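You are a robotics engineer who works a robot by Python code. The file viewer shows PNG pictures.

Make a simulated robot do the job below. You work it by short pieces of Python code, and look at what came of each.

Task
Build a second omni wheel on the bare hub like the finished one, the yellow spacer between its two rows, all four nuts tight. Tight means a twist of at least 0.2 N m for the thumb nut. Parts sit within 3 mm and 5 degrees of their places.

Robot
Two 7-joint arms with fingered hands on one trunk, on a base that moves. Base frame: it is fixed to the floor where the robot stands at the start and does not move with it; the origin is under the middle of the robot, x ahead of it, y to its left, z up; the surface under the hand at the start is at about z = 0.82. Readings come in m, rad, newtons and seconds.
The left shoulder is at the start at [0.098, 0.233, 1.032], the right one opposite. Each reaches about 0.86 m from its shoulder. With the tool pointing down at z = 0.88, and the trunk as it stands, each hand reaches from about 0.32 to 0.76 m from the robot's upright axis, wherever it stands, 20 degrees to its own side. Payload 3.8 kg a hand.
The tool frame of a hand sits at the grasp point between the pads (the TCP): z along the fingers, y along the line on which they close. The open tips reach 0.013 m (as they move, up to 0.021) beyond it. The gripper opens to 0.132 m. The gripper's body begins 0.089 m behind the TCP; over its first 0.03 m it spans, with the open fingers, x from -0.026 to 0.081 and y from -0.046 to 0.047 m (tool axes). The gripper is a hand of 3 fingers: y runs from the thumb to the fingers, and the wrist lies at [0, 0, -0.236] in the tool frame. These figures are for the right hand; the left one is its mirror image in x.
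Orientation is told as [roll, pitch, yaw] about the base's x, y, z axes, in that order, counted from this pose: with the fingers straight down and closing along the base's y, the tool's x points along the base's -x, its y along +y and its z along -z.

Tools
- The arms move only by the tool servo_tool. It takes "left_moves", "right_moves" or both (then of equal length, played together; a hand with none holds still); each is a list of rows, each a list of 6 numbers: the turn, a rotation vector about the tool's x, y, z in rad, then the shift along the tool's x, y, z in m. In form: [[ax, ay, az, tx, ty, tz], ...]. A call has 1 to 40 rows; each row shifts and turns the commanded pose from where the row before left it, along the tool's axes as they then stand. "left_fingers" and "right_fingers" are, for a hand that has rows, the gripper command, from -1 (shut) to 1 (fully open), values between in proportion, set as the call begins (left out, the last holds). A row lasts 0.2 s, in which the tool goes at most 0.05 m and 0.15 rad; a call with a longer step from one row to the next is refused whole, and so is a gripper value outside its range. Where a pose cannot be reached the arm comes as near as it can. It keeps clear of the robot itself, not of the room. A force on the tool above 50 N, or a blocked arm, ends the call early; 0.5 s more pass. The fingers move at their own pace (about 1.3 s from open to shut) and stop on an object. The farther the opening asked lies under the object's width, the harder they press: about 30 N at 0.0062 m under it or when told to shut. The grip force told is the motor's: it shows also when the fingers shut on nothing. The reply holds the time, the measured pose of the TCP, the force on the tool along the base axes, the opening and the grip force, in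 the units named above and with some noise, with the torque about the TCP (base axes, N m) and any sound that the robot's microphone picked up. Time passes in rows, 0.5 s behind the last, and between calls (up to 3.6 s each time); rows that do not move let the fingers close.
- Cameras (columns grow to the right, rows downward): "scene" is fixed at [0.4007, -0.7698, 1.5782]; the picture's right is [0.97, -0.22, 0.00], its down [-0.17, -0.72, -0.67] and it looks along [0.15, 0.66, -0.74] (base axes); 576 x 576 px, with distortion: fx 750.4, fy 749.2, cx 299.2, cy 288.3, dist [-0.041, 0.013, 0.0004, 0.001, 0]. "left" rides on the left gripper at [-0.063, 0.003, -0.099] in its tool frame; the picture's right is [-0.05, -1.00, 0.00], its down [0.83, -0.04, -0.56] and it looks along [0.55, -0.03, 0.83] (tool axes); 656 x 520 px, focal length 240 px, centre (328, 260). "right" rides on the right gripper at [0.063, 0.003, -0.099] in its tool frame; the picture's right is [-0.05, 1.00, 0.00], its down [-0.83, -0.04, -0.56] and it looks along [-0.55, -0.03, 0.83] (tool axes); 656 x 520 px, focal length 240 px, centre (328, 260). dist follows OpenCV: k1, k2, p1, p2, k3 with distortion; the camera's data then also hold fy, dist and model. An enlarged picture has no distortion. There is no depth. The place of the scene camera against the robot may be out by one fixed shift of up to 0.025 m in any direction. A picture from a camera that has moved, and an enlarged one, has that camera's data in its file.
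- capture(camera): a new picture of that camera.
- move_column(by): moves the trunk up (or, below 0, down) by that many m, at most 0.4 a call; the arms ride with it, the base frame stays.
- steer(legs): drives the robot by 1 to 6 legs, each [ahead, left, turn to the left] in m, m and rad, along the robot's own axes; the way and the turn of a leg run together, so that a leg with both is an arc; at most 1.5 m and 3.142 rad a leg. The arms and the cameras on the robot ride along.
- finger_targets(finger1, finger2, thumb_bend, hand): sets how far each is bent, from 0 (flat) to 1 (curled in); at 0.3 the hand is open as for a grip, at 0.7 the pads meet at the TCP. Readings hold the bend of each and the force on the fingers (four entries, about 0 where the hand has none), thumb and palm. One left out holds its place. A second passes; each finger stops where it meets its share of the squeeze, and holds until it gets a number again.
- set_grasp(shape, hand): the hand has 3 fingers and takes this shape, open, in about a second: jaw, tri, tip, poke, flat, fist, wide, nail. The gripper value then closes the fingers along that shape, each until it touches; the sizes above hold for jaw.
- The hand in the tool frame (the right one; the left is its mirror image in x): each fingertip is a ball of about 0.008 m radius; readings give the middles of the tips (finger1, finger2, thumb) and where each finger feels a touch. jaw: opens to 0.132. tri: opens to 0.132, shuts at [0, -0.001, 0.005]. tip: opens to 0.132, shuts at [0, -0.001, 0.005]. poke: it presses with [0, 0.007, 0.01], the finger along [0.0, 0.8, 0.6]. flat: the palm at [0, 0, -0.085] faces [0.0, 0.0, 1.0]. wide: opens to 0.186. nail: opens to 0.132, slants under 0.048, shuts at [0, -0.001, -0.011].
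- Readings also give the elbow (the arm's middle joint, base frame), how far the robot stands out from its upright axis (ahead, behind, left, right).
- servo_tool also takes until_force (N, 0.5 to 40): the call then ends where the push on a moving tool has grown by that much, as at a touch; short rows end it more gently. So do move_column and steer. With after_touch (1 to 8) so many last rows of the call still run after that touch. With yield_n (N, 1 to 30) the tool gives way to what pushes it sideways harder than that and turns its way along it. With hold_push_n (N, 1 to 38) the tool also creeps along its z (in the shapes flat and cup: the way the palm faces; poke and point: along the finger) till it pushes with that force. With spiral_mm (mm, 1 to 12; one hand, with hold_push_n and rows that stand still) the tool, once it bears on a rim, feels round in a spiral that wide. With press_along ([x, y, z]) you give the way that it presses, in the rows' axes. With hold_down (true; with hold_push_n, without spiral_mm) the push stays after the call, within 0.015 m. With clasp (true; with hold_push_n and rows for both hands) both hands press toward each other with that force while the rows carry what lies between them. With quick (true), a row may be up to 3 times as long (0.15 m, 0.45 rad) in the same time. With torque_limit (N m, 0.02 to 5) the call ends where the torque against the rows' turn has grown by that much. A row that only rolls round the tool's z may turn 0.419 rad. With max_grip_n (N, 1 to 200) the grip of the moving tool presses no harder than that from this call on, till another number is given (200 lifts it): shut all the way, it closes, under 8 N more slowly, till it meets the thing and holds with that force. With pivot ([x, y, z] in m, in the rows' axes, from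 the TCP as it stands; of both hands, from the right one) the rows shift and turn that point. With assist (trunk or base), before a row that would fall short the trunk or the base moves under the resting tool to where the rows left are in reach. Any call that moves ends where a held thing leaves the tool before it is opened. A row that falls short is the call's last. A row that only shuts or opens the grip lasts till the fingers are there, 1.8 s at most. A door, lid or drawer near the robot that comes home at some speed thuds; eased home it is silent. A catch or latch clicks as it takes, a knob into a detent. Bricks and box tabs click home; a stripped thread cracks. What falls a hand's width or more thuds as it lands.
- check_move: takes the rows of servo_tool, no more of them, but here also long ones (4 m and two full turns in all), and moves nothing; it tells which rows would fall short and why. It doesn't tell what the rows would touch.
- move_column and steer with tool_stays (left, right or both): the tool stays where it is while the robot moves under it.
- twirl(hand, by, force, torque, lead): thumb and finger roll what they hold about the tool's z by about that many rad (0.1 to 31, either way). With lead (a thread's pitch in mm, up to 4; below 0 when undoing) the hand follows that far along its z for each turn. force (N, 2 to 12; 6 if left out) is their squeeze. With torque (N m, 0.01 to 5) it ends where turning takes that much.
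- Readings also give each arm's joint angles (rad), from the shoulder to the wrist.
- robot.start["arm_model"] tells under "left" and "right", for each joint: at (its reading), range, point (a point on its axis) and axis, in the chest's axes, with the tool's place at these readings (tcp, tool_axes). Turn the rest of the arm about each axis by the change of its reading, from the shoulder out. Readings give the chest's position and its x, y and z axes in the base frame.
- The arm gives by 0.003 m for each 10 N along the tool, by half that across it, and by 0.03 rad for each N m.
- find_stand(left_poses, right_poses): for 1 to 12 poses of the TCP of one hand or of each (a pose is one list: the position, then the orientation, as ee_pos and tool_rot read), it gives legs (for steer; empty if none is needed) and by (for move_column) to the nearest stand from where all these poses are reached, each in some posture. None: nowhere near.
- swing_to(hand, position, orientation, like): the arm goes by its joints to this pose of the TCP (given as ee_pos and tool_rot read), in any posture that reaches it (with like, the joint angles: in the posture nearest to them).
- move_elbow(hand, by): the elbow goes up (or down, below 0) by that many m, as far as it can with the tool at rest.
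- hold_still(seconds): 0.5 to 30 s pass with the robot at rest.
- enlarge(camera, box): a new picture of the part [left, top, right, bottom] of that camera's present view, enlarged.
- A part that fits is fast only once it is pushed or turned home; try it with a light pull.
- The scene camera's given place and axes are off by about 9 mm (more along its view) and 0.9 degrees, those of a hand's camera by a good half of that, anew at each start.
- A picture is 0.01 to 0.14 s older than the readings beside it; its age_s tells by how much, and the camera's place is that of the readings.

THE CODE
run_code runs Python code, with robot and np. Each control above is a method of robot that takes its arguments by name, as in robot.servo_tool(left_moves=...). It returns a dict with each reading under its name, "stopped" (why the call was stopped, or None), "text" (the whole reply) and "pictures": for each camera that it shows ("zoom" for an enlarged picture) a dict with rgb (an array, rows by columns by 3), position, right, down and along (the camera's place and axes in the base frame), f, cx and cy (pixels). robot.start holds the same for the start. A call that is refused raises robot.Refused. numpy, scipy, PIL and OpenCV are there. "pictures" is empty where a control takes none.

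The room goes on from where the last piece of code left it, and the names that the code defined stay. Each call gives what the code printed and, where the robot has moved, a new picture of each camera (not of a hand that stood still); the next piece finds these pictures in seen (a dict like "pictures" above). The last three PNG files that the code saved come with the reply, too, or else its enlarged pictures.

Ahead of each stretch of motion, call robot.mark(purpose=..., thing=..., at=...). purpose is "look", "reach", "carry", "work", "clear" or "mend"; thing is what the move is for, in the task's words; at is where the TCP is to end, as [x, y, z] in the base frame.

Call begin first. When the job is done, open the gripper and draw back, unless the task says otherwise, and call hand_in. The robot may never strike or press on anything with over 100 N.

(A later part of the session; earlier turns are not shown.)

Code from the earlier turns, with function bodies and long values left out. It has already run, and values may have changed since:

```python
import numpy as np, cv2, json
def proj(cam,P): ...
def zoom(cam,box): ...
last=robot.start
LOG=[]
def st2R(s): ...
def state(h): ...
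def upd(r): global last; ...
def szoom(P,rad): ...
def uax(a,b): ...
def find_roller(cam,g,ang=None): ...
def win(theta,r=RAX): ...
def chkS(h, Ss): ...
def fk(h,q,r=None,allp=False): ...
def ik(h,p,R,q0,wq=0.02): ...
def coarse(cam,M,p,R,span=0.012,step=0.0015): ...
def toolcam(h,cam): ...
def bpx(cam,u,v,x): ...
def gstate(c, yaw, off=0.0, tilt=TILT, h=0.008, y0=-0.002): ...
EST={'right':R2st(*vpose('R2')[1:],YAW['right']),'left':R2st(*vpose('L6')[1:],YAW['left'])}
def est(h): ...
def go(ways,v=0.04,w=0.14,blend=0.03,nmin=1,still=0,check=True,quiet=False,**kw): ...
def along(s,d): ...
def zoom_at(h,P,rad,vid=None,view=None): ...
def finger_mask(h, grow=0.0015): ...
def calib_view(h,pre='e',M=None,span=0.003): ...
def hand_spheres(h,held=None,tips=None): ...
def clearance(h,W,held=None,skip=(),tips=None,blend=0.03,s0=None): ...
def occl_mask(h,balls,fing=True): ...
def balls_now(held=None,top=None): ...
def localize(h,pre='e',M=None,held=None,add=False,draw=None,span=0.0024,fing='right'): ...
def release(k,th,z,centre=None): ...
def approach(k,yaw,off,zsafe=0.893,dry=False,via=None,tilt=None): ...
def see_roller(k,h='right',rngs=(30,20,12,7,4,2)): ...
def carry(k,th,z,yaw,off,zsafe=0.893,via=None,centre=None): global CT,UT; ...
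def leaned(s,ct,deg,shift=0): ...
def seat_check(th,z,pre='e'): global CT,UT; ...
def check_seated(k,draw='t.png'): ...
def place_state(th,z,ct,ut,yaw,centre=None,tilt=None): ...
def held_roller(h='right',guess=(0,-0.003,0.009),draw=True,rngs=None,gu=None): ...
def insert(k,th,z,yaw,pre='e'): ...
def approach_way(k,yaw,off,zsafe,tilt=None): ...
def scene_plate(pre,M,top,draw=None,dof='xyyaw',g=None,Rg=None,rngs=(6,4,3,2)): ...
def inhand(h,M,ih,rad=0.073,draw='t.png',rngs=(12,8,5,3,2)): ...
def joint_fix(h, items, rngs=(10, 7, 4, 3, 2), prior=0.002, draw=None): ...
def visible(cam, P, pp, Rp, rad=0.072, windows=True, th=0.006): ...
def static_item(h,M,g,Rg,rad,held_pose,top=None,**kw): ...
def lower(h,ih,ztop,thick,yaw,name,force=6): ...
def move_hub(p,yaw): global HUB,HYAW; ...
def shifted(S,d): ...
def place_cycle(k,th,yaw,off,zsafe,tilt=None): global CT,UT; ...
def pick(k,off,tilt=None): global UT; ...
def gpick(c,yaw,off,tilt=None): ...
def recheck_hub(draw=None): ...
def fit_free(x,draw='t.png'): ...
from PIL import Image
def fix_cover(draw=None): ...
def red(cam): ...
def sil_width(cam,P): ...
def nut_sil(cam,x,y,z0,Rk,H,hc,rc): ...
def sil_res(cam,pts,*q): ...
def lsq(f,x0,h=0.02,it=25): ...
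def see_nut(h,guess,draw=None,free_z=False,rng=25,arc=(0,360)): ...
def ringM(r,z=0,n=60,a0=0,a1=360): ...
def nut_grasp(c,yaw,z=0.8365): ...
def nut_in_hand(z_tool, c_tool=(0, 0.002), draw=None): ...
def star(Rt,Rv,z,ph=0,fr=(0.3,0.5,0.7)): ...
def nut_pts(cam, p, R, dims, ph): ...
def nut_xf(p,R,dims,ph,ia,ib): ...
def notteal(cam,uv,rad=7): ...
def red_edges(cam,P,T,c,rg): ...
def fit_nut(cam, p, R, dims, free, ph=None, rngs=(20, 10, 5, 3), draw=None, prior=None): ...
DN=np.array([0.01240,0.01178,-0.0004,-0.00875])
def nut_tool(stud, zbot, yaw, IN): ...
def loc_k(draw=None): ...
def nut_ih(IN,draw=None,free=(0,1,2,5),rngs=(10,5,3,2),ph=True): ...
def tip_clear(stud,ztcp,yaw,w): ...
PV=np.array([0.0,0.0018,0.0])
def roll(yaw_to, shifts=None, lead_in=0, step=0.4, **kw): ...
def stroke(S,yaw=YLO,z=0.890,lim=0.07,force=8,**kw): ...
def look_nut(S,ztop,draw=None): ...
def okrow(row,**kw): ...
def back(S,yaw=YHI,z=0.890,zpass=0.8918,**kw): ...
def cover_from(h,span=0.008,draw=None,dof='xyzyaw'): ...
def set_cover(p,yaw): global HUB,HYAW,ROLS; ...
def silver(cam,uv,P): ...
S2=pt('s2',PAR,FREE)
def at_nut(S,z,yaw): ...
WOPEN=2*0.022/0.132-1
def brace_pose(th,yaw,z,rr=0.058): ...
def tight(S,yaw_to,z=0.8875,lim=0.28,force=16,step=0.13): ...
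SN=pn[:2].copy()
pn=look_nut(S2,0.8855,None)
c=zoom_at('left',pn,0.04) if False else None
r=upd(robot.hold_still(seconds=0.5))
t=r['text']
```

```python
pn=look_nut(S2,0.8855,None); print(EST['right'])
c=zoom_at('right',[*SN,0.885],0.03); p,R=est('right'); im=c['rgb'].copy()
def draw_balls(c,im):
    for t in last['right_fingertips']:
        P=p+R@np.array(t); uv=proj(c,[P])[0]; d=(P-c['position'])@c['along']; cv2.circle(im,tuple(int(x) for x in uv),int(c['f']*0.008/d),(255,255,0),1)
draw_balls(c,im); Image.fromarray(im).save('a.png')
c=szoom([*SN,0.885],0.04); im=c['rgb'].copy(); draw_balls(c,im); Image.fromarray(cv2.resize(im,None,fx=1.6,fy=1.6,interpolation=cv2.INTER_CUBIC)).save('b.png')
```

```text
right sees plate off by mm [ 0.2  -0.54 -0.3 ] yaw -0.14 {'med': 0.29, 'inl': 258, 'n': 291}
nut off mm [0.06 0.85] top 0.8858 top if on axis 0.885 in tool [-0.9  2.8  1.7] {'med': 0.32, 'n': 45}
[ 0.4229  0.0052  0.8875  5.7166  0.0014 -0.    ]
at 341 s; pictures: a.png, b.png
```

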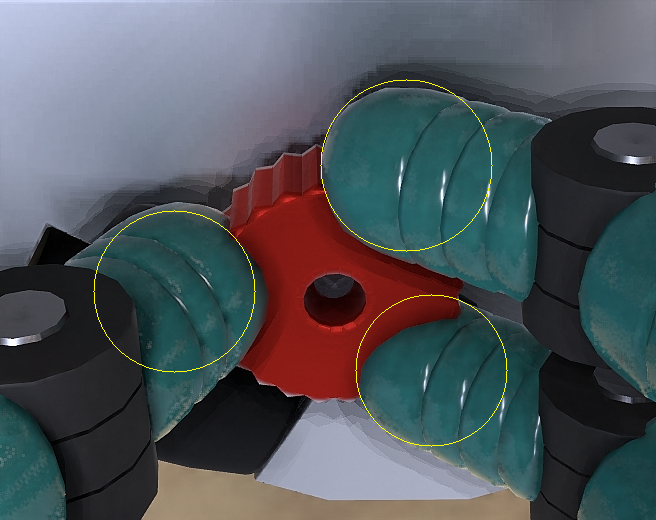

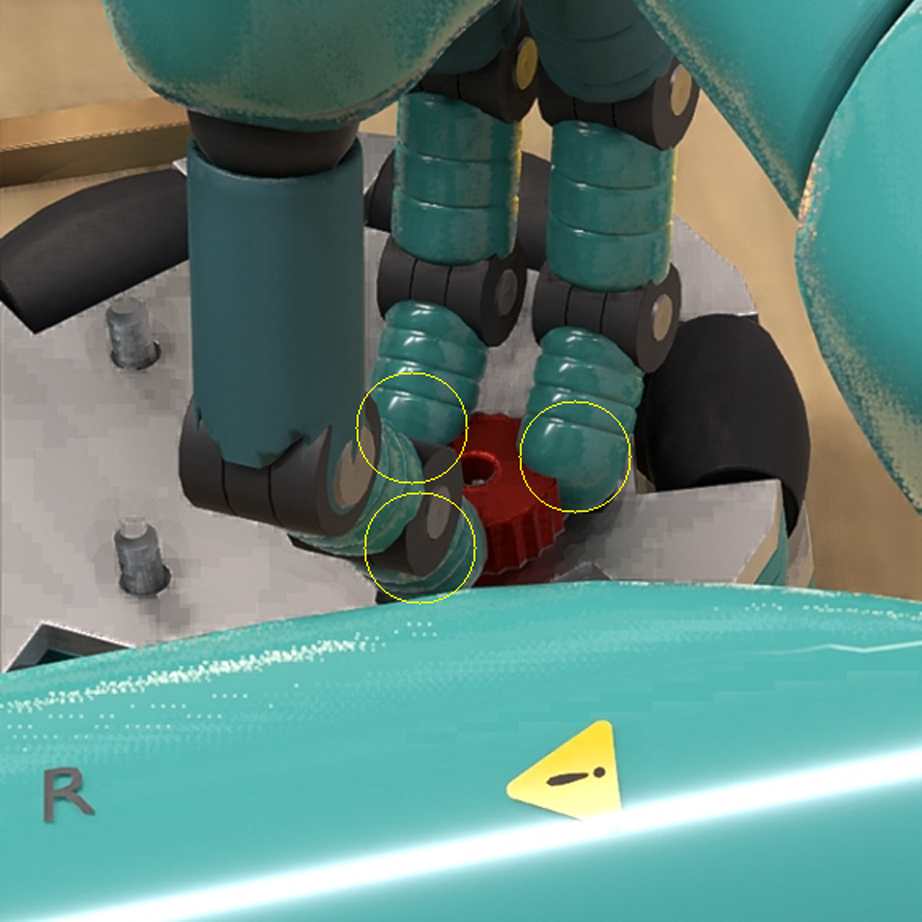

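```python
def rinfo(r=None):
    r=r or last; t=r['text']; i=t.find('right_touch')
    print('z',r['right_ee_pos'][2],'F',r['right_contact_force'],'T',r['right_wrist_torque'],'w',r['right_width'],'grip',r['right_finger_force'],'ff',r['right_finger forces'],'tips',r['right_fingertips'],t[i:t.find('\n',i)] if i>0 else '','L',r['left_contact_force'])
r=upd(robot.servo_tool(right_moves=[[0.]*6]*2,right_fingers=-1,max_grip_n=8)); rinfo()
```

```text
z 0.8875 F [-3.4, -3.8, 13.0] T [-0.2, 0.07, 0.07] w 0.0082 grip 8.4 ff [0.0, 0.0, 0.1, 0.1, 0.0, 0.0] tips [[0.0119, 0.01, 0.0045], [-0.0125, 0.012, 0.0061], [-0.0003, -0.0129, 0.0039]]  L [-0.3, 6.0, 9.1]
at 342 s; pictures: scene
```

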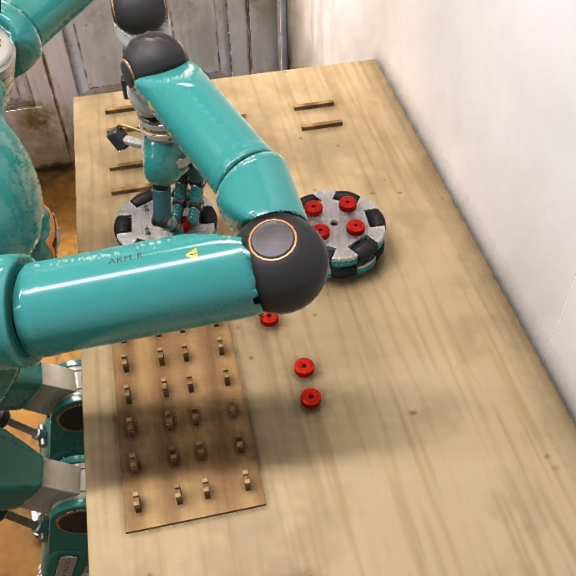

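```python
robot.mark(purpose='mend',thing='first thumb nut',at=list(at_nut(SN,0.8878,330)[:3]))
p,R=est('right'); e=np.array([*SN,0.8879])-(p+R@PV); t=R.T@e; print(t)
r=upd(robot.servo_tool(right_moves=[[0,0,0,*map(float,t)],[0.]*6,[0.]*6],right_fingers=WOPEN)); EST['right'][:3]+=e; rinfo(); print(r.get('right_mean force'))
pn=look_nut(S2,0.8855,'a.png'); print(EST['right'])
```

```text
[-0.0008  0.001  -0.0004]
z 0.8856 F [-0.2, 1.4, 3.3] T [-0.03, 0.03, -0.02] w 0.0232 grip 0.1 ff [0.0, 0.0, 0.0, 0.0, 0.1, 0.0] tips [[0.0123, 0.0197, 0.0051], [-0.0118, 0.0189, 0.005], [0.0004, -0.0201, 0.0043]]  L [-0.8, 5.5, 8.2]
[-1.05, 0.41, 3.0]
right sees plate off by mm [-0.86 -0.82  1.49] yaw 0.4 {'med': 0.31, 'inl': 254, 'n': 285}
nut off mm [-0.05  1.03] top 0.8861 top if on axis 0.8851 in tool [0.3 0.9 0.3] {'med': 0.33, 'n': 109}
[ 0.4248  0.0063  0.8864  5.7097  0.0014 -0.    ]
at 343 s; pictures: scene, right, a.png
```

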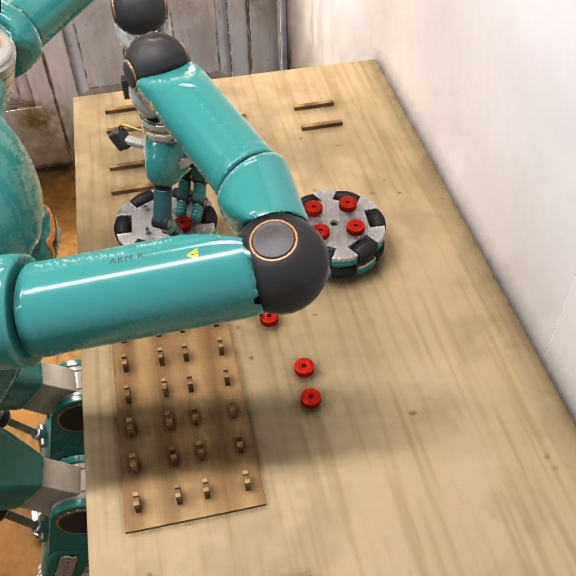

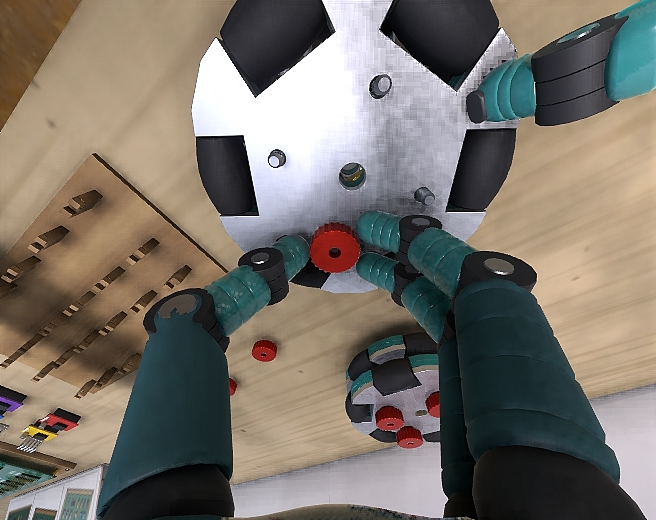

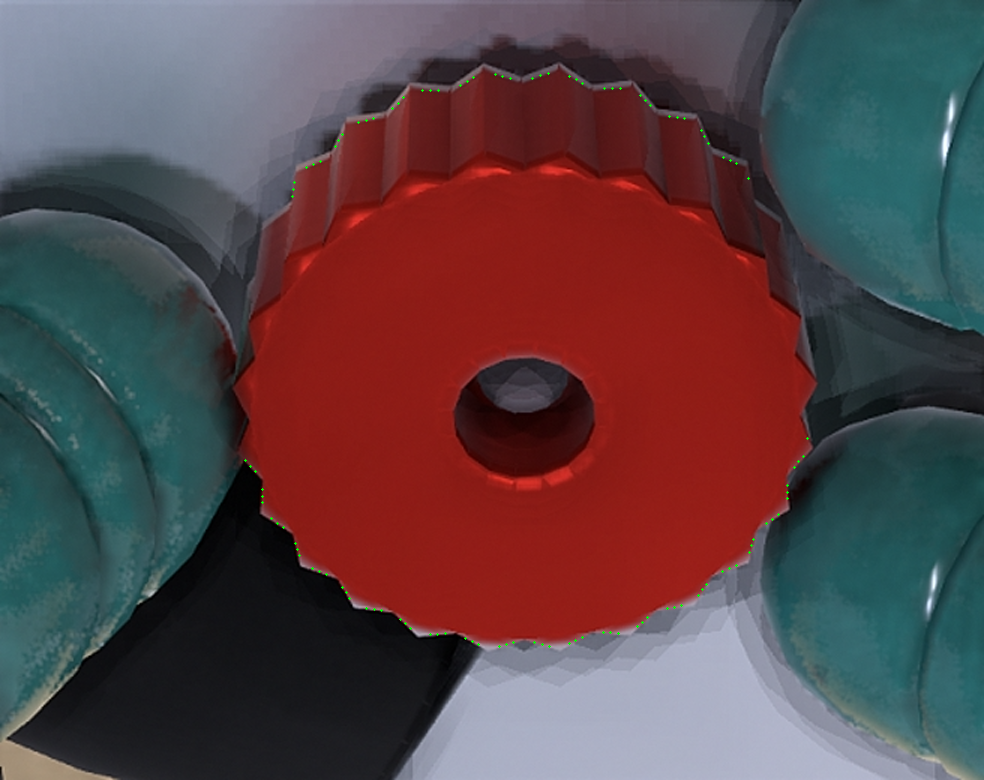

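```python
p,R=est('right'); e=np.array([*SN,0.8864+0.0021])-(p+R@PV); t=R.T@e; print(t)
r=upd(robot.servo_tool(right_moves=[[0,0,0,*map(float,t)],[0.]*6])); EST['right'][:3]+=e; rinfo(); print(r.get('right_mean force'))
pn=look_nut(S2,0.8855); print(EST['right'])
robot.mark(purpose='work',thing='first thumb nut',at=list(at_nut(SN,0.8875,272)[:3]))
if abs(r['right_contact_force'][2])<1.5:
    r=upd(robot.servo_tool(right_moves=[[0.]*6]*2,right_fingers=-1,max_grip_n=7)); rinfo()
    pn=look_nut(S2,0.8855,'a.png'); print(EST['right'])
```

```text
[ 0.0002 -0.0009 -0.0021]
z 0.8878 F [0.2, -0.7, -0.1] T [-0.03, 0.02, 0.01] w 0.0232 grip 0.0 ff [0.0, 0.0, 0.0, 0.1, 0.0, 0.0] tips [[0.0123, 0.0197, 0.0051], [-0.0118, 0.0189, 0.005], [0.0004, -0.0201, 0.0043]]  L [0.6, 5.2, 6.6]
None
right sees plate off by mm [-0.26  0.31  1.27] yaw -0.03 {'med': 0.29, 'inl': 258, 'n': 286}
nut off mm [-0.08  1.03] top 0.8861 top if on axis 0.885 in tool [0.5 1.9 1.2] {'med': 0.29, 'n': 104}
[ 0.4244  0.0053  0.8872  5.7102  0.0014 -0.    ]
z 0.8888 F [-3.0, -2.4, 8.9] T [-0.13, 0.16, 0.03] w 0.0084 grip 7.1 ff [0.0, 0.0, 0.0, 0.0, 0.0, 0.0] tips [[0.0125, 0.013, 0.0051], [-0.0124, 0.0131, 0.0064], [-0.0004, -0.0148, 0.0053]]  L [0.4, 6.0, 8.3]
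right sees plate off by mm [ 1.16  0.39 -2.17] yaw -0.02 {'med': 0.32, 'inl': 265, 'n': 295}
nut off mm [-0.05  0.98] top 0.886 top if on axis 0.885 in tool [-0.3  2.8  3.4] {'med': 0.33, 'n': 58}
[ 0.4233  0.005   0.8894  5.7105  0.0014 -0.    ]
at 345 s; pictures: scene, right, a.png
```

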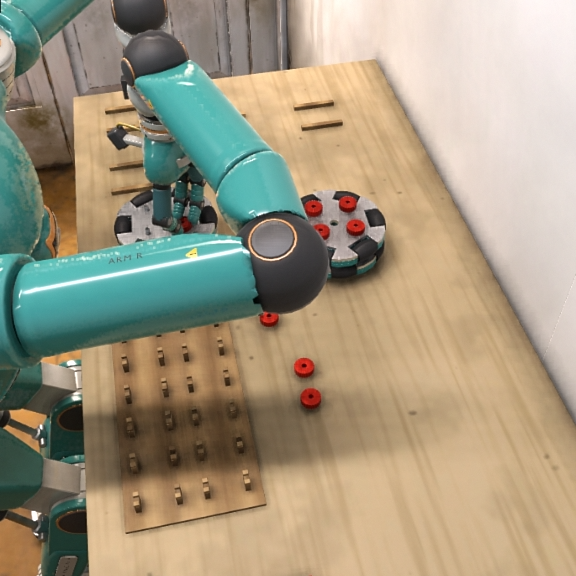

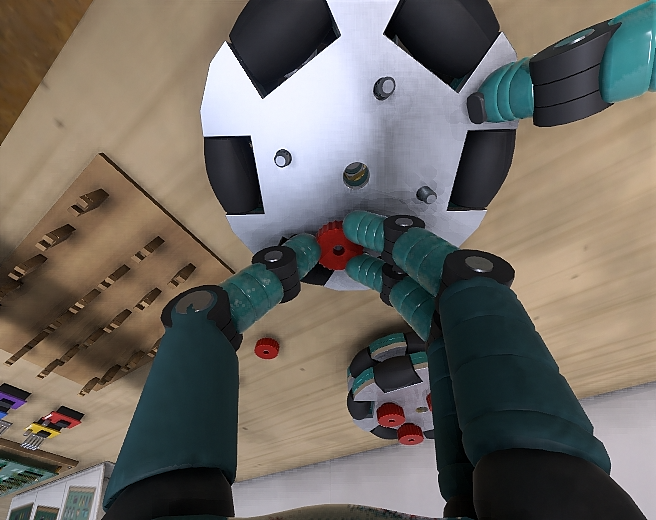

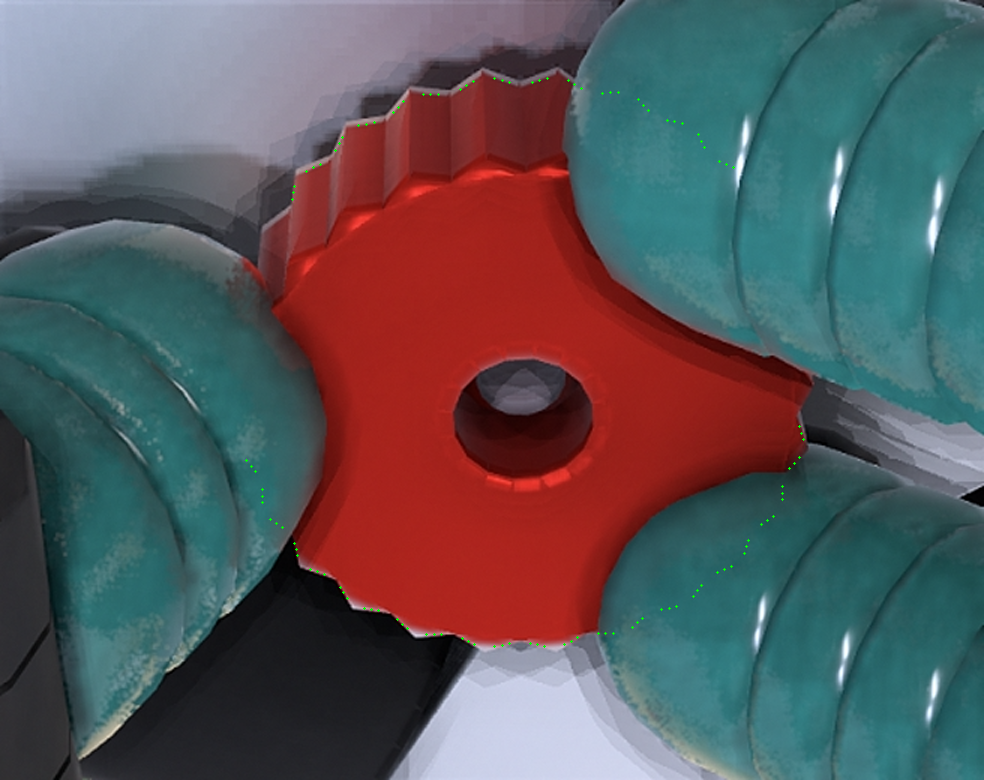

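```python
def nut_phase(S,ztop,draw=None):
    g=np.array([S[0],S[1],ztop]); cam=zoom_at('right',g,0.02)
    (pn,Rn,_,ph_),info=fit_nut(cam,g,np.eye(3),DN,[0,1,2,5],rngs=(20,10,5,3,2),draw=draw); print('phase deg',round(np.degrees(ph_)%15,1),pn,info); return ph_
nut_phase(SN,0.886)
r=roll(np.degrees(EST['right'][3])-22,step=0.08,torque_limit=0.25); rinfo()
cam=loc_k(); nut_phase(SN,0.886,'a.png'); print(EST['right'])
```

```text
phase deg 2.0 [0.4251 0.0071 0.886 ] {'med': 0.28, 'n': 57}
yaw 306.4 dt 1.4 F [0.3, -0.7, 21.7] T [-0.07, -0.01, 0.1] w 0.0068 ff [0.0, 0.0, 0.1, 0.0, 0.1, 0.0] L [-0.2, 5.6, 8.0] | None | []
z 0.8935 F [0.3, -0.7, 21.7] T [-0.07, -0.01, 0.1] w 0.0068 grip 7.7 ff [0.0, 0.0, 0.1, 0.0, 0.1, 0.0] tips [[0.0115, 0.0082, 0.0036], [-0.012, 0.0089, 0.0042], [-0.0002, -0.0081, 0.0018]]  L [-0.2, 5.6, 8.0]
right sees plate off by mm [ 0.33 -0.82 -0.7 ] yaw 1.07 {'med': 0.25, 'inl': 276, 'n': 290}
phase deg 11.0 [0.4249 0.0073 0.886 ] {'med': 0.24, 'n': 36}
[ 0.424   0.0059  0.8942  5.3295 -0.004   0.005 ]
at 346 s; pictures: scene, right, a.png
```

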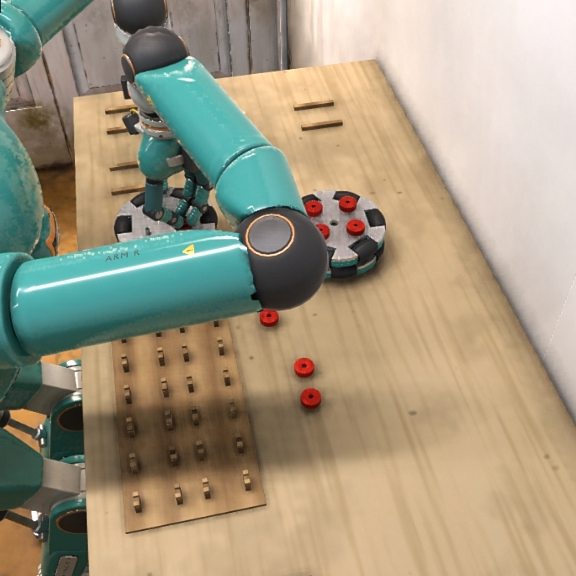

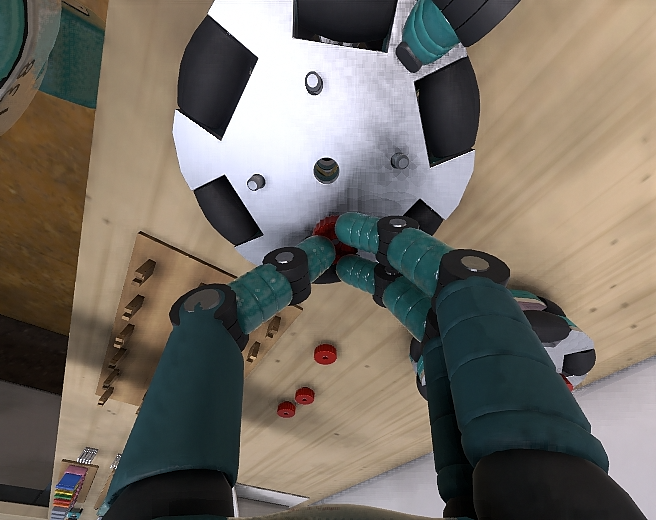

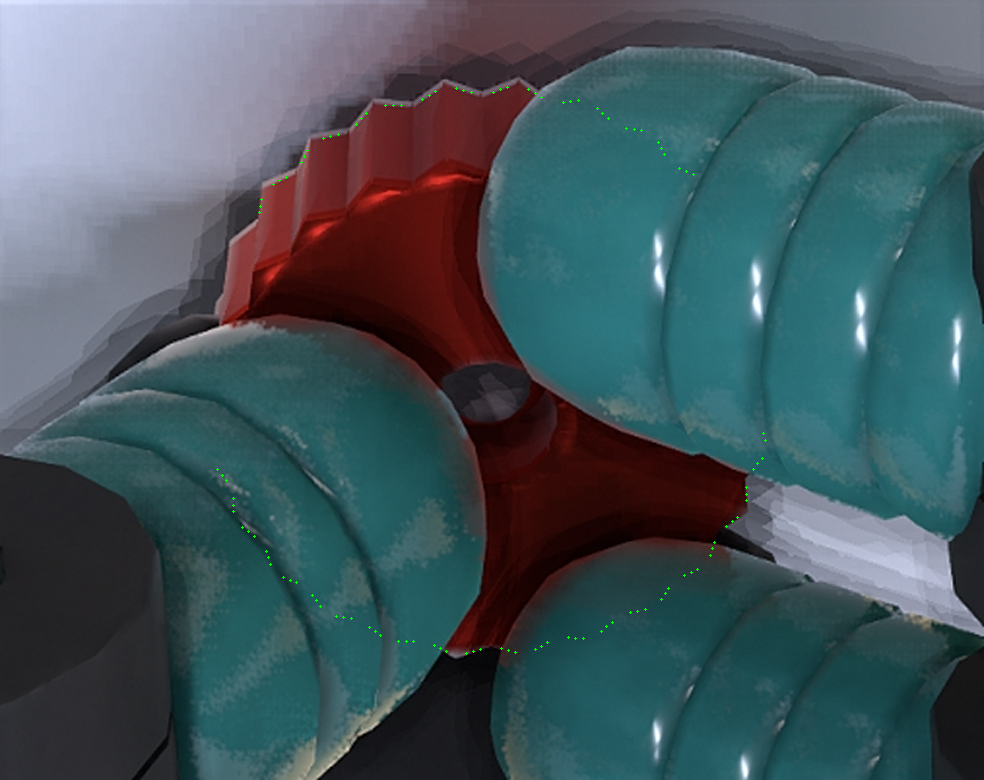

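```python
for L in LOG[-27:]:
    print(L['time'],'L',L['left_ee_pos'][2],np.round(L['left_tool_rot'][0],3),L['left_contact_force'],L['left_finger forces'][4],L['left_fingertips'][2],'| R ff',[L['right_finger forces'][i] for i in (0,1,4)],L['right_bend'],L['right_width'],L.get('right_touch'))
seenk=set()
for L in LOG:
    for h in ('left','right'):
        k=(h,L[h+'_shape'],round(L[h+'_width'],2))
        if k not in seenk and L[h+'_width']<0.06: seenk.add(k); print(L['time'],k,L[h+'_fingertips'],L[h+'_bend'],L[h+'_finger_force'],L[h+'_finger forces'],L.get(h+'_touch'))
```

```text
266.4 L 0.8752 0.0 [-0.7, 0.1, 0.4] 0.0 [0.0, -0.1024, -0.0166] | R ff [3.0, 2.2, 5.0] [0.65, 0.65, 0.66] 0.0146 [[0.0078, 0.0122, 0.0072], [-0.008, 0.0115, 0.0052], [-0.0006, -0.01, 0.0048]]
269.7 L 0.8669 0.001 [0.4, -0.3, -0.5] 0.0 [0.0, -0.1024, -0.0166] | R ff [4.0, 3.8, 7.4] [0.65, 0.65, 0.65] 0.0147 [[0.0067, 0.0115, 0.0052], [-0.0085, 0.0123, 0.0049], [-0.0005, -0.0096, 0.0041]]
271.0 L 0.862 -0.011 [0.3, 1.2, 3.6] 3.0 [0.0, -0.1024, -0.0166] | R ff [3.9, 4.6, 8.1] [0.66, 0.65, 0.65] 0.0149 [[0.0067, 0.012, 0.0052], [-0.0086, 0.0119, 0.0051], [-0.0008, -0.0101, 0.0038]]
272.0 L 0.8605 -0.016 [0.1, 1.7, 4.0] 4.2 [0.0, -0.1024, -0.0166] | R ff [3.8, 4.6, 8.0] [0.66, 0.65, 0.65] 0.0149 [[0.0066, 0.0119, 0.0051], [-0.0081, 0.0116, 0.0057], [-0.0007, -0.0095, 0.0037]]
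274.1 L 0.8602 -0.017 [-0.2, 1.9, 5.4] 4.7 [0.0, -0.1024, -0.0166] | R ff [4.0, 5.0, 8.2] [0.66, 0.65, 0.65] 0.015 [[0.007, 0.0113, 0.005], [-0.0075, 0.012, 0.0048], [-0.0012, -0.0099, 0.0041]]
275.1 L 0.86 -0.018 [0.7, 0.7, 5.1] 5.0 [0.0003, -0.1031, -0.0161] | R ff [4.7, 5.1, 7.7] [0.66, 0.65, 0.65] 0.0152 [[0.0071, 0.0113, 0.0045], [-0.0083, 0.0118, 0.0049], [-0.0004, -0.01, 0.0044]]
294.3 L 0.8603 -0.018 [-0.7, 0.4, 5.1] 5.0 [0.0001, -0.1012, -0.0161] | R ff [0.1, 0.0, 0.0] [0.63, 0.63, 0.63] 0.0221 None
297.0 L 0.8601 -0.012 [-0.4, 1.0, 3.9] 4.1 [0.0005, -0.1021, -0.0149] | R ff [0.0, 0.1, 0.0] [0.63, 0.63, 0.63] 0.0222 None
301.1 L 0.8586 -0.016 [0.1, -2.3, 5.4] 4.8 [0.0005, -0.1016, -0.0163] | R ff [5.8, 3.7, 5.7] [0.65, 0.65, 0.65] 0.0172 [[0.0078, 0.0115, 0.0047], [-0.0068, 0.0139, 0.0049], [0.0003, -0.0106, 0.0042]]
305.2 L 0.8589 -0.016 [0.2, 0.0, 1.3] 0.2 [0.0005, -0.1016, -0.0163] | R ff [0.0, 0.1, 0.3] [0.63, 0.63, 0.62] 0.0234 None
309.5 L 0.8592 -0.016 [-0.7, 2.6, 8.3] 8.6 [0.0005, -0.1016, -0.0163] | R ff [6.1, 4.7, 6.0] [0.65, 0.65, 0.65] 0.0142 [[0.0087, 0.0121, 0.006], [-0.0069, 0.0122, 0.0061], [0.0007, -0.01, 0.0037]]
313.9 L 0.8591 -0.016 [0.7, 0.2, 5.5] 5.8 [0.0005, -0.1016, -0.0163] | R ff [0.1, 0.0, 0.9] [0.63, 0.63, 0.63] 0.0237 [None, None, [-0.0054, -0.0226, 0.0141]]
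318.4 L 0.8594 -0.017 [0.3, 1.9, 5.1] 5.6 [0.0005, -0.1016, -0.0163] | R ff [4.5, 2.5, 5.9] [0.67, 0.66, 0.66] 0.0152 [[0.0092, 0.0113, 0.0053], [-0.0065, 0.0113, 0.0058], [0.0013, -0.0098, 0.0068]]
322.7 L 0.8592 -0.016 [-0.3, -0.2, 5.0] 4.8 [0.0005, -0.1016, -0.0163] | R ff [0.0, 0.0, 0.2] [0.63, 0.63, 0.63] 0.024 None
327.2 L 0.8639 -0.018 [0.1, 4.4, 7.2] 0.0 [0.0005, -0.1016, -0.0163] | R ff [0.0, 0.0, 0.0] [0.72, 0.71, 0.72] 0.0055 None
333.0 L 0.8629 -0.016 [-1.0, 4.6, 6.9] 0.0 [0.0005, -0.1016, -0.0163] | R ff [0.1, 0.0, 0.0] [0.63, 0.62, 0.63] 0.0244 None
334.2 L 0.8624 -0.016 [0.2, 2.1, 4.2] 0.1 [0.0005, -0.1016, -0.0163] | R ff [0.0, 0.2, 0.1] [0.67, 0.65, 0.64] 0.015 None
337.1 L 0.8633 -0.014 [-0.5, 2.3, 2.7] 0.1 [0.0005, -0.1016, -0.0163] | R ff [0.5, 0.1, 0.2] [0.63, 0.63, 0.64] 0.0214 [[0.0107, 0.0181, 0.0136], None, None]
338.8 L 0.8647 0.003 [0.9, 5.2, 6.7] 0.1 [0.0005, -0.1016, -0.0163] | R ff [0.1, 0.0, 0.0] [0.63, 0.63, 0.64] 0.0217 None
340.0 L 0.8642 -0.003 [0.6, 6.1, 7.2] 0.0 [0.0005, -0.1016, -0.0163] | R ff [0.0, 0.0, 0.0] [0.63, 0.63, 0.64] 0.0217 None
340.9 L 0.8633 -0.004 [-0.6, 1.5, 3.4] 0.0 [0.0005, -0.1016, -0.0163] | R ff [1.4, 1.3, 1.8] [0.67, 0.66, 0.68] 0.0059 [[0.0088, 0.0097, 0.0058], [-0.0107, 0.0113, 0.0066], [-0.0012, -0.0099, 0.0061]]
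341.4 L 0.8633 -0.002 [-0.2, 5.2, 9.2] 0.1 [0.0005, -0.1016, -0.0163] | R ff [0.0, 0.1, 0.0] [0.69, 0.67, 0.67] 0.0079 None
342.3 L 0.8642 -0.003 [-0.3, 6.0, 9.1] 0.0 [0.0005, -0.1016, -0.0163] | R ff [0.0, 0.0, 0.0] [0.69, 0.67, 0.67] 0.0082 None
343.4 L 0.8641 -0.003 [-0.8, 5.5, 8.2] 0.1 [0.0005, -0.1016, -0.0163] | R ff [0.0, 0.0, 0.1] [0.63, 0.63, 0.63] 0.0232 None
343.8 L 0.8641 -0.003 [0.6, 5.2, 6.6] 0.1 [0.0005, -0.1016, -0.0163] | R ff [0.0, 0.0, 0.0] [0.63, 0.63, 0.63] 0.0232 None
344.9 L 0.8642 -0.003 [0.4, 6.0, 8.3] 0.0 [0.0005, -0.1016, -0.0163] | R ff [0.0, 0.0, 0.0] [0.67, 0.67, 0.67] 0.0084 None
346.3 L 0.8641 -0.003 [-0.2, 5.6, 8.0] 0.0 [0.0005, -0.1016, -0.0163] | R ff [0.0, 0.0, 0.1] [0.7, 0.7, 0.69] 0.0068 None
28.6 ('right', 'tip', 0.04) [[0.0122, 0.022, 0.0039], [-0.012, 0.0221, 0.0035], [-0.0004, -0.0273, 0.0024]] [0.62, 0.62, 0.58] 0.0 [0.0, 0.0, 0.0, 0.0, 0.0, 0.0] None
34.3 ('right', 'tip', 0.02) [[0.0121, 0.0152, 0.005], [-0.0119, 0.0129, 0.0064], [-0.0002, -0.0218, 0.0037]] [0.66, 0.67, 0.62] 5.6 [0.1, 1.2, 0.0, 0.0, 1.0, 0.0] [None, [-0.0096, 0.0069, 0.007], [0.0008, -0.0155, 0.006]]
53.8 ('right', 'tip', 0.03) [[0.012, 0.0254, 0.0068], [-0.0119, 0.0239, 0.0046], [0.0002, -0.0252, 0.0045]] [0.6, 0.6, 0.6] 0.0 [0.0, 0.0, 0.0, 0.1, 0.1, 0.1] None
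96.3 ('right', 'tip', 0.01) [[0.0116, 0.016, 0.0059], [-0.0122, 0.0151, 0.0061], [0.0001, -0.0179, 0.0038]] [0.65, 0.65, 0.65] 7.9 [3.8, 3.9, 0.1, 0.0, 7.7, 0.0] [[0.0107, 0.0098, 0.0069], [-0.0094, 0.0094, 0.0072], [-0.0006, -0.011, 0.0052]]
at 346 s; pictures: none, as the robot has not moved
```

```python
for L in LOG:
    for h in ('left','right'):
        tc=L.get(h+'_touch')
        if L['time']<300 and (L[h+'_contact_force'][2]>2 or (tc and any(t and t[2]>0.011 for t in tc))): print(L['time'],h,L[h+'_shape'],L[h+'_ee_pos'],L[h+'_contact_force'],L[h+'_finger forces'],tc,L[h+'_fingertips'])
c=szoom([*SN,0.885],0.04); Image.fromarray(cv2.resize(c['rgb'],None,fx=1.6,fy=1.6,interpolation=cv2.INTER_CUBIC)).save('a.png')
pL,RL=state('left')[:3],st2R(state('left')); tip=pL+RL@np.array(last['left_fingertips'][2])
c=zoom_at('right',tip-[0,0,0.005],0.03); Image.fromarray(c['rgb']).save('b.png')
c=zoom('left',[470,160,656,380]); Image.fromarray(c['rgb']).save('c.png')
```

```text
10.7 left wide [0.3646, 0.1981, 0.8379] [-1.0, -0.2, 2.9] [9.6, 9.9, 0.0, 0.0, 18.8, 0.0] [[-0.01, 0.0692, 0.0015], [0.01, 0.0691, 0.0], [0.0001, -0.0698, 0.0002]] [[-0.0118, 0.0748, 0.0043], [0.0122, 0.0747, 0.0036], [-0.0004, -0.077, 0.0027]]
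32.8 right tip [0.4353, -0.0549, 0.8404] [0.5, 0.3, 2.7] [1.2, 1.5, 0.1, 0.0, 0.0, 0.0] [[0.0096, 0.026, 0.0142], [-0.0133, 0.0259, 0.0136], None] [[0.0118, 0.0268, 0.0052], [-0.0117, 0.0256, 0.005], [-0.0002, -0.0278, 0.0045]]
83.5 right tip [0.5024, -0.0407, 0.8396] [-0.7, -0.9, 3.4] [0.0, 0.1, 0.0, 0.0, 3.4, 0.0] [None, None, [-0.0046, -0.0263, 0.0143]] [[0.0126, 0.0241, 0.0053], [-0.0117, 0.0253, 0.0059], [-0.0005, -0.0255, 0.0039]]
101.0 right tip [0.4002, 0.1085, 0.8508] [-0.4, -1.1, 3.2] [3.6, 3.4, 0.0, 0.0, 10.3, 0.0] [[0.0103, 0.0103, 0.006], [-0.0099, 0.0102, 0.0062], [-0.0014, -0.013, 0.0072]] [[0.0127, 0.0157, 0.0044], [-0.0112, 0.0157, 0.0054], [-0.0003, -0.0174, 0.0035]]
107.2 left wide [0.525, 0.2969, 0.8348] [0.5, 0.8, 3.4] [8.6, 9.2, 0.0, 0.1, 17.8, 0.1] [[-0.0102, 0.0701, 0.0021], [0.0097, 0.0693, 0.0022], [0.0005, -0.0701, 0.002]] [[-0.012, 0.0753, 0.0041], [0.012, 0.0746, 0.0054], [-0.0001, -0.0761, 0.0032]]
113.8 left wide [0.3871, 0.0447, 0.8613] [-5.2, 2.1, 7.7] [7.6, 9.0, 0.0, 0.1, 16.5, 0.0] [[-0.01, 0.0665, 0.0061], [0.0105, 0.0653, 0.0065], [-0.0002, -0.0683, 0.0142]] [[-0.0121, 0.07, 0.0077], [0.0119, 0.0682, 0.0067], [-0.0008, -0.0662, 0.0071]]
124.9 left wide [0.5263, 0.1351, 0.835] [-1.0, 0.2, 2.7] [5.7, 5.8, 0.0, 0.1, 11.1, 0.0] [[-0.01, 0.0403, 0.0059], [0.0099, 0.0398, 0.0055], [-0.0007, -0.0442, 0.0073]] [[-0.0119, 0.0455, 0.0048], [0.0124, 0.0451, 0.0052], [0.0001, -0.0498, 0.0042]]
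127.6 left wide [0.525, 0.1344, 0.8323] [1.1, -0.5, 10.5] [4.7, 4.1, 0.0, 0.0, 1.3, 0.0] [[-0.0119, 0.0545, 0.0139], [0.011, 0.053, 0.0137], [-0.0006, -0.0571, 0.0129]] [[-0.0119, 0.0507, 0.0053], [0.012, 0.0512, 0.0047], [-0.0004, -0.0521, 0.0038]]
128.5 left wide [0.5249, 0.1358, 0.8347] [-2.2, -1.2, 9.5] [8.4, 7.3, 0.0, 0.0, 10.3, 0.0] [[-0.0111, 0.0485, 0.0106], [0.0094, 0.0466, 0.0092], [-0.0011, -0.0435, 0.0072]] [[-0.0117, 0.0503, 0.0052], [0.0122, 0.0492, 0.0045], [0.0005, -0.0464, 0.0041]]
137.0 left wide [0.4036, 0.0406, 0.864] [1.5, -0.3, 0.6] [0.4, 1.2, 0.0, 0.1, 0.0, 0.0] [[-0.0159, 0.0566, 0.0142], [0.0158, 0.0559, 0.0141], None] [[-0.0122, 0.0529, 0.0055], [0.0121, 0.0537, 0.0056], [-0.0001, -0.0529, 0.0038]]
149.0 left wide [0.4005, 0.0442, 0.8672] [-0.2, -0.1, 2.9] [8.6, 7.3, 0.0, 0.0, 15.8, 0.0] [[-0.0103, 0.0678, -0.0002], [0.0112, 0.069, 0.001], [0.0005, -0.0711, 0.0001]] [[-0.0124, 0.0741, 0.0054], [0.0123, 0.0751, 0.0042], [0.0009, -0.0772, 0.0029]]
160.7 right tip [0.4408, 0.0937, 0.8743] [1.5, -0.1, 2.5] [3.8, 4.3, 0.0, 0.0, 10.8, 0.0] [[0.0103, 0.0101, 0.0061], [-0.0099, 0.011, 0.0061], [0.0013, -0.013, 0.0083]] [[0.0124, 0.0148, 0.0055], [-0.0117, 0.0167, 0.0052], [0.0, -0.017, 0.0049]]
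193.6 right tip [0.5047, -0.2711, 0.8423] [-0.3, 0.1, 2.2] [1.8, 2.2, 0.1, 0.0, 5.9, 0.0] [[0.0101, 0.0089, 0.0078], [-0.0095, 0.0089, 0.0085], [-0.0001, -0.0145, 0.0072]] [[0.0121, 0.014, 0.0048], [-0.0123, 0.0139, 0.0048], [0.0002, -0.0183, 0.0039]]
214.4 right tip [0.3825, 0.1024, 0.8734] [-0.3, 0.2, 3.1] [3.2, 3.0, 0.1, 0.0, 9.2, 0.0] [[0.0097, 0.0097, 0.0062], [-0.0104, 0.0093, 0.0058], [0.0012, -0.014, 0.0098]] [[0.0124, 0.0164, 0.0055], [-0.0121, 0.0153, 0.0047], [0.0001, -0.0175, 0.004]]
232.4 right tip [0.4203, -0.0225, 0.8801] [-0.4, -1.4, 2.1] [5.4, 1.7, 0.0, 0.0, 6.8, 0.0] [[0.0112, 0.0075, 0.0052], [-0.0082, 0.0061, 0.0116], [0.0013, -0.0125, 0.0062]] [[0.0122, 0.0138, 0.0052], [-0.0123, 0.0085, 0.005], [-0.0006, -0.0194, 0.004]]
249.5 left wide [0.7207, 0.2477, 0.8323] [-0.7, 0.1, 2.2] [7.2, 6.9, 0.0, 0.1, 13.1, 0.1] [[-0.0095, 0.0702, 0.0023], [0.0098, 0.0698, 0.0019], [0.0, -0.0706, -0.0012]] [[-0.012, 0.0751, 0.003], [0.012, 0.0763, 0.0046], [0.0004, -0.076, 0.0024]]
271.0 left wide [0.4283, 0.203, 0.862] [0.3, 1.2, 3.6] [0.0, 0.0, 0.0, 0.1, 3.0, 0.0] [None, None, [-0.0002, -0.1018, -0.0089]] [[-0.013, 0.1022, -0.013], [0.0115, 0.1001, -0.0106], [0.0, -0.1024, -0.0166]]
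272.0 left wide [0.4275, 0.2019, 0.8605] [0.1, 1.7, 4.0] [0.0, 0.1, 0.0, 0.0, 4.2, 0.0] [None, None, [0.0002, -0.1019, -0.0095]] [[-0.013, 0.1022, -0.013], [0.0115, 0.1001, -0.0106], [0.0, -0.1024, -0.0166]]
274.1 left wide [0.4276, 0.2016, 0.8602] [-0.2, 1.9, 5.4] [0.1, 0.0, 0.0, 0.0, 4.7, 0.1] [None, None, [-0.001, -0.1023, -0.009]] [[-0.013, 0.1022, -0.013], [0.0115, 0.1001, -0.0106], [0.0, -0.1024, -0.0166]]
275.1 left wide [0.4274, 0.2023, 0.86] [0.7, 0.7, 5.1] [0.0, 0.0, 0.1, 0.1, 5.0, 0.1] [None, None, [0.0003, -0.1019, -0.0088]] [[-0.013, 0.1022, -0.013], [0.0115, 0.1001, -0.0106], [0.0003, -0.1031, -0.0161]]
294.3 left wide [0.4276, 0.2015, 0.8603] [-0.7, 0.4, 5.1] [0.0, 0.0, 0.1, 0.1, 5.0, 0.0] [None, None, [-0.0006, -0.1025, -0.0093]] [[-0.013, 0.1022, -0.013], [0.0115, 0.1001, -0.0106], [0.0001, -0.1012, -0.0161]]
297.0 left wide [0.4275, 0.2028, 0.8601] [-0.4, 1.0, 3.9] [0.0, 0.1, 0.0, 0.0, 4.1, 0.0] [None, None, [0.0018, -0.1079, -0.0103]] [[-0.013, 0.1022, -0.013], [0.0115, 0.1001, -0.0106], [0.0005, -0.1021, -0.0149]]
at 346 s; pictures: a.png, b.png, c.png
```

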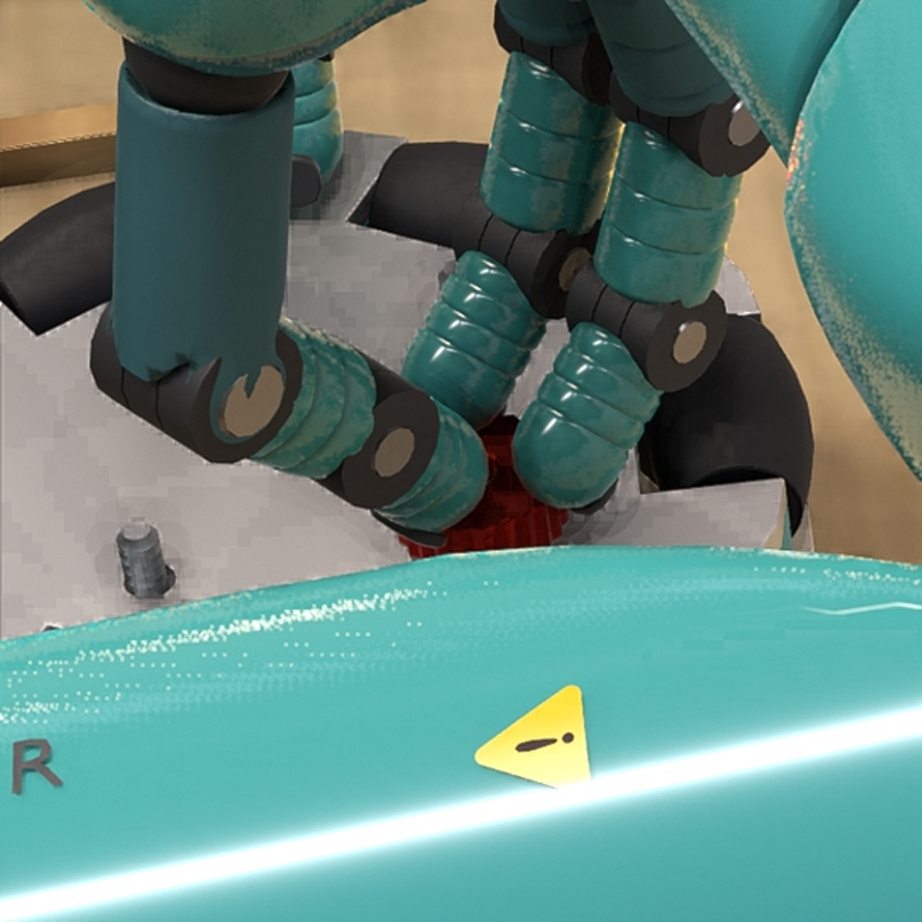

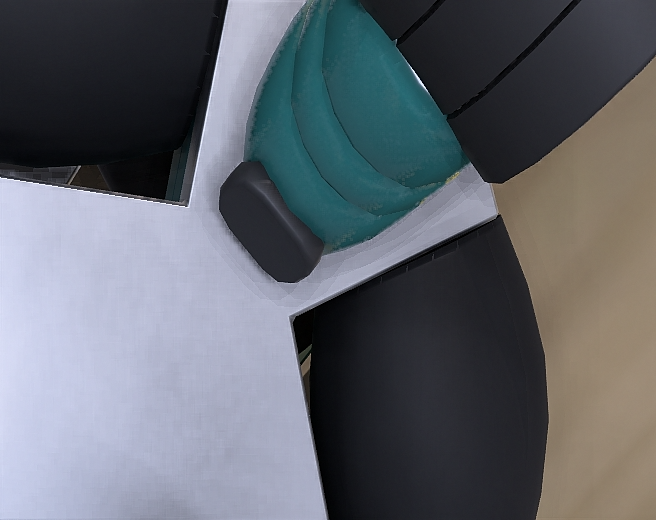

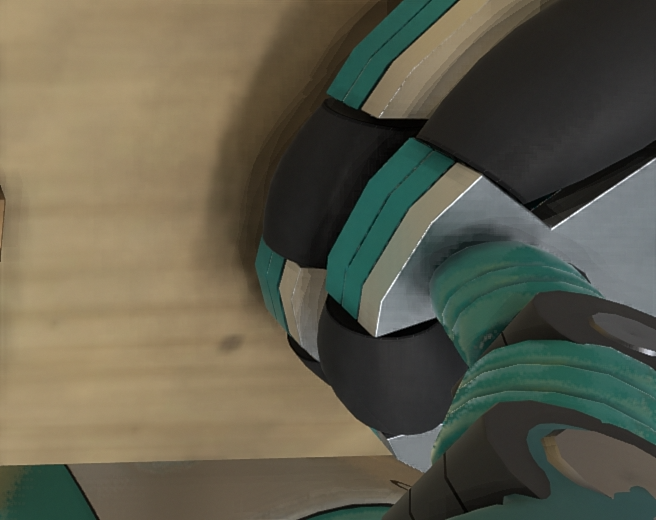

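```python
y0=np.degrees(EST['right'][3]); ph0=nut_phase(SN,0.886)
r=roll(y0-40,step=0.09,torque_limit=0.2); rinfo()
cam=loc_k(); ph1=nut_phase(SN,0.886,'a.png'); y1=np.degrees(EST['right'][3]); print('hand turned',y1-y0,'slip mod 15',((np.degrees(ph1-ph0)-(y1-y0))+7.5)%15-7.5)
```

```text
phase deg 11.0 [0.4249 0.0073 0.886 ] {'med': 0.23, 'n': 36}
yaw 266.5 dt 2.0 F [0.8, 5.3, 19.7] T [0.1, 0.03, 0.11] w 0.0063 ff [0.0, 0.0, 0.0, 0.1, 0.1, 0.1] L [-0.4, 4.8, 7.7] | None | []
z 0.8936 F [0.8, 5.3, 19.7] T [0.1, 0.03, 0.11] w 0.0063 grip 7.2 ff [0.0, 0.0, 0.0, 0.1, 0.1, 0.1] tips [[0.0122, 0.0081, 0.004], [-0.012, 0.0047, 0.0027], [-0.0002, -0.0081, 0.0018]]  L [-0.4, 4.8, 7.7]
right sees plate off by mm [ 0.12 -2.81 -0.52] yaw 1.14 {'med': 0.3, 'inl': 269, 'n': 291}
phase deg 6.2 [0.4251 0.0072 0.8858] {'med': 0.28, 'n': 31}
hand turned -40.00596764972971 slip mod 15 5.206472018207975
at 348 s; pictures: scene, right, a.png
```

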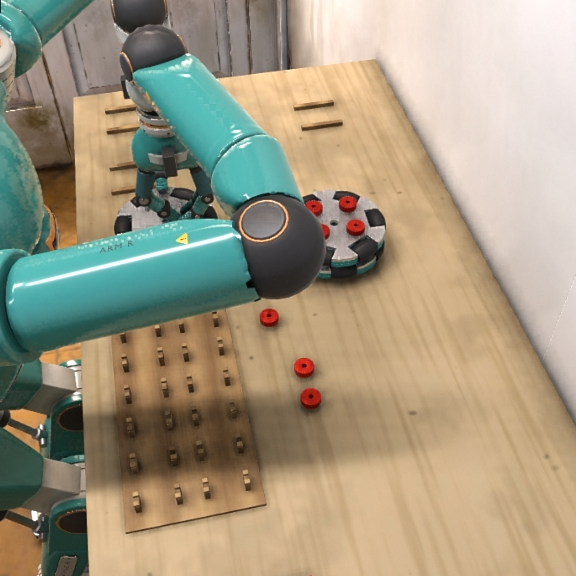

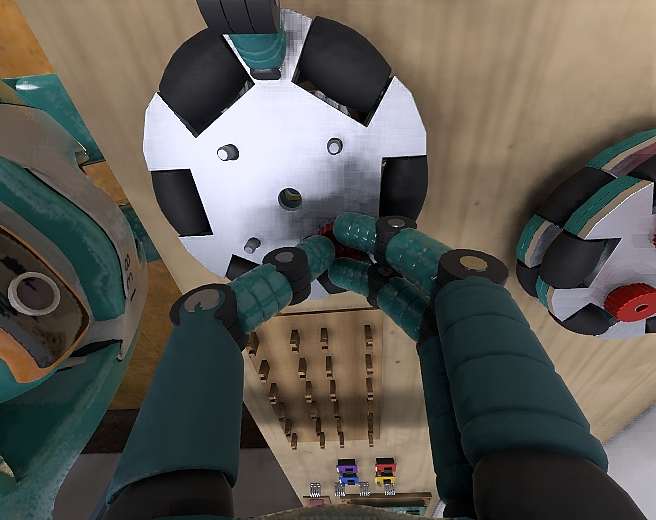

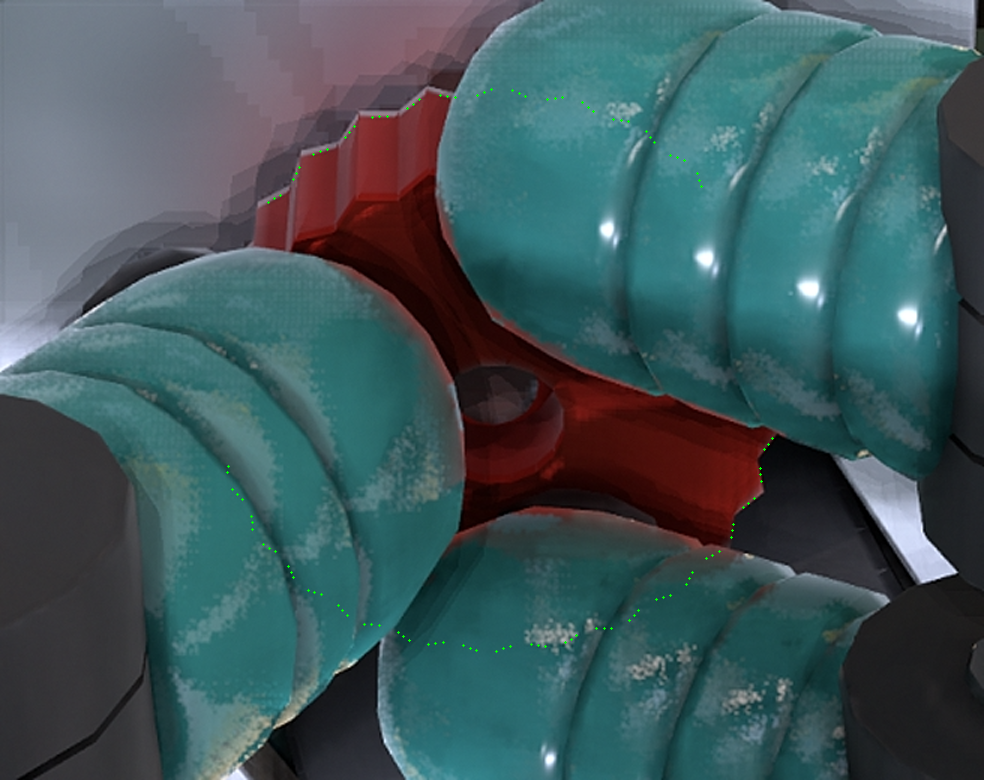

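```python
def step_test(deg,step=0.06,lim=0.2,draw='a.png',fix=True):
    y0=np.degrees(EST['right'][3]); ph0=nut_phase(SN,0.886)
    p,R=est('right'); e=np.r_[SN-(p+R@PV)[:2],0]; print('centre err',e*1e3)
    if not fix: e*=0
    r=roll(y0-deg,(lambda u:e*u),step=step,torque_limit=lim); rinfo()
    cam=loc_k(); ph1=nut_phase(SN,0.886,draw); y1=np.degrees(EST['right'][3]); print('hand turned',round(y1-y0,1),'nut turned mod 15',round((np.degrees(ph1-ph0)+12)%15-12,1))
step_test(8)
```

```text
phase deg 6.2 [0.4251 0.0073 0.8858] {'med': 0.24, 'n': 31}
centre err [ 0.3869 -3.2256  0.    ]
yaw 258.3 dt 1.0 F [0.2, 7.8, 20.9] T [0.24, 0.1, 0.19] w 0.0063 ff [0.0, 0.1, 0.0, 0.1, 0.0, 0.1] L [2.1, 4.8, 8.8] | None | []
z 0.8941 F [0.2, 7.8, 20.9] T [0.24, 0.1, 0.19] w 0.0063 grip 6.9 ff [0.0, 0.1, 0.0, 0.1, 0.0, 0.1] tips [[0.012, 0.0082, 0.0046], [-0.0115, 0.0047, 0.0023], [0.0005, -0.0093, 0.0025]]  L [2.1, 4.8, 8.8]
right sees plate off by mm [-0.3  -1.98 -0.1 ] yaw -0.36 {'med': 0.3, 'inl': 257, 'n': 283}
phase deg 14.3 [0.4253 0.0072 0.8858] {'med': 0.21, 'n': 32}
hand turned -6.7 nut turned mod 15 -6.9
at 349 s; pictures: scene, right, a.png
```

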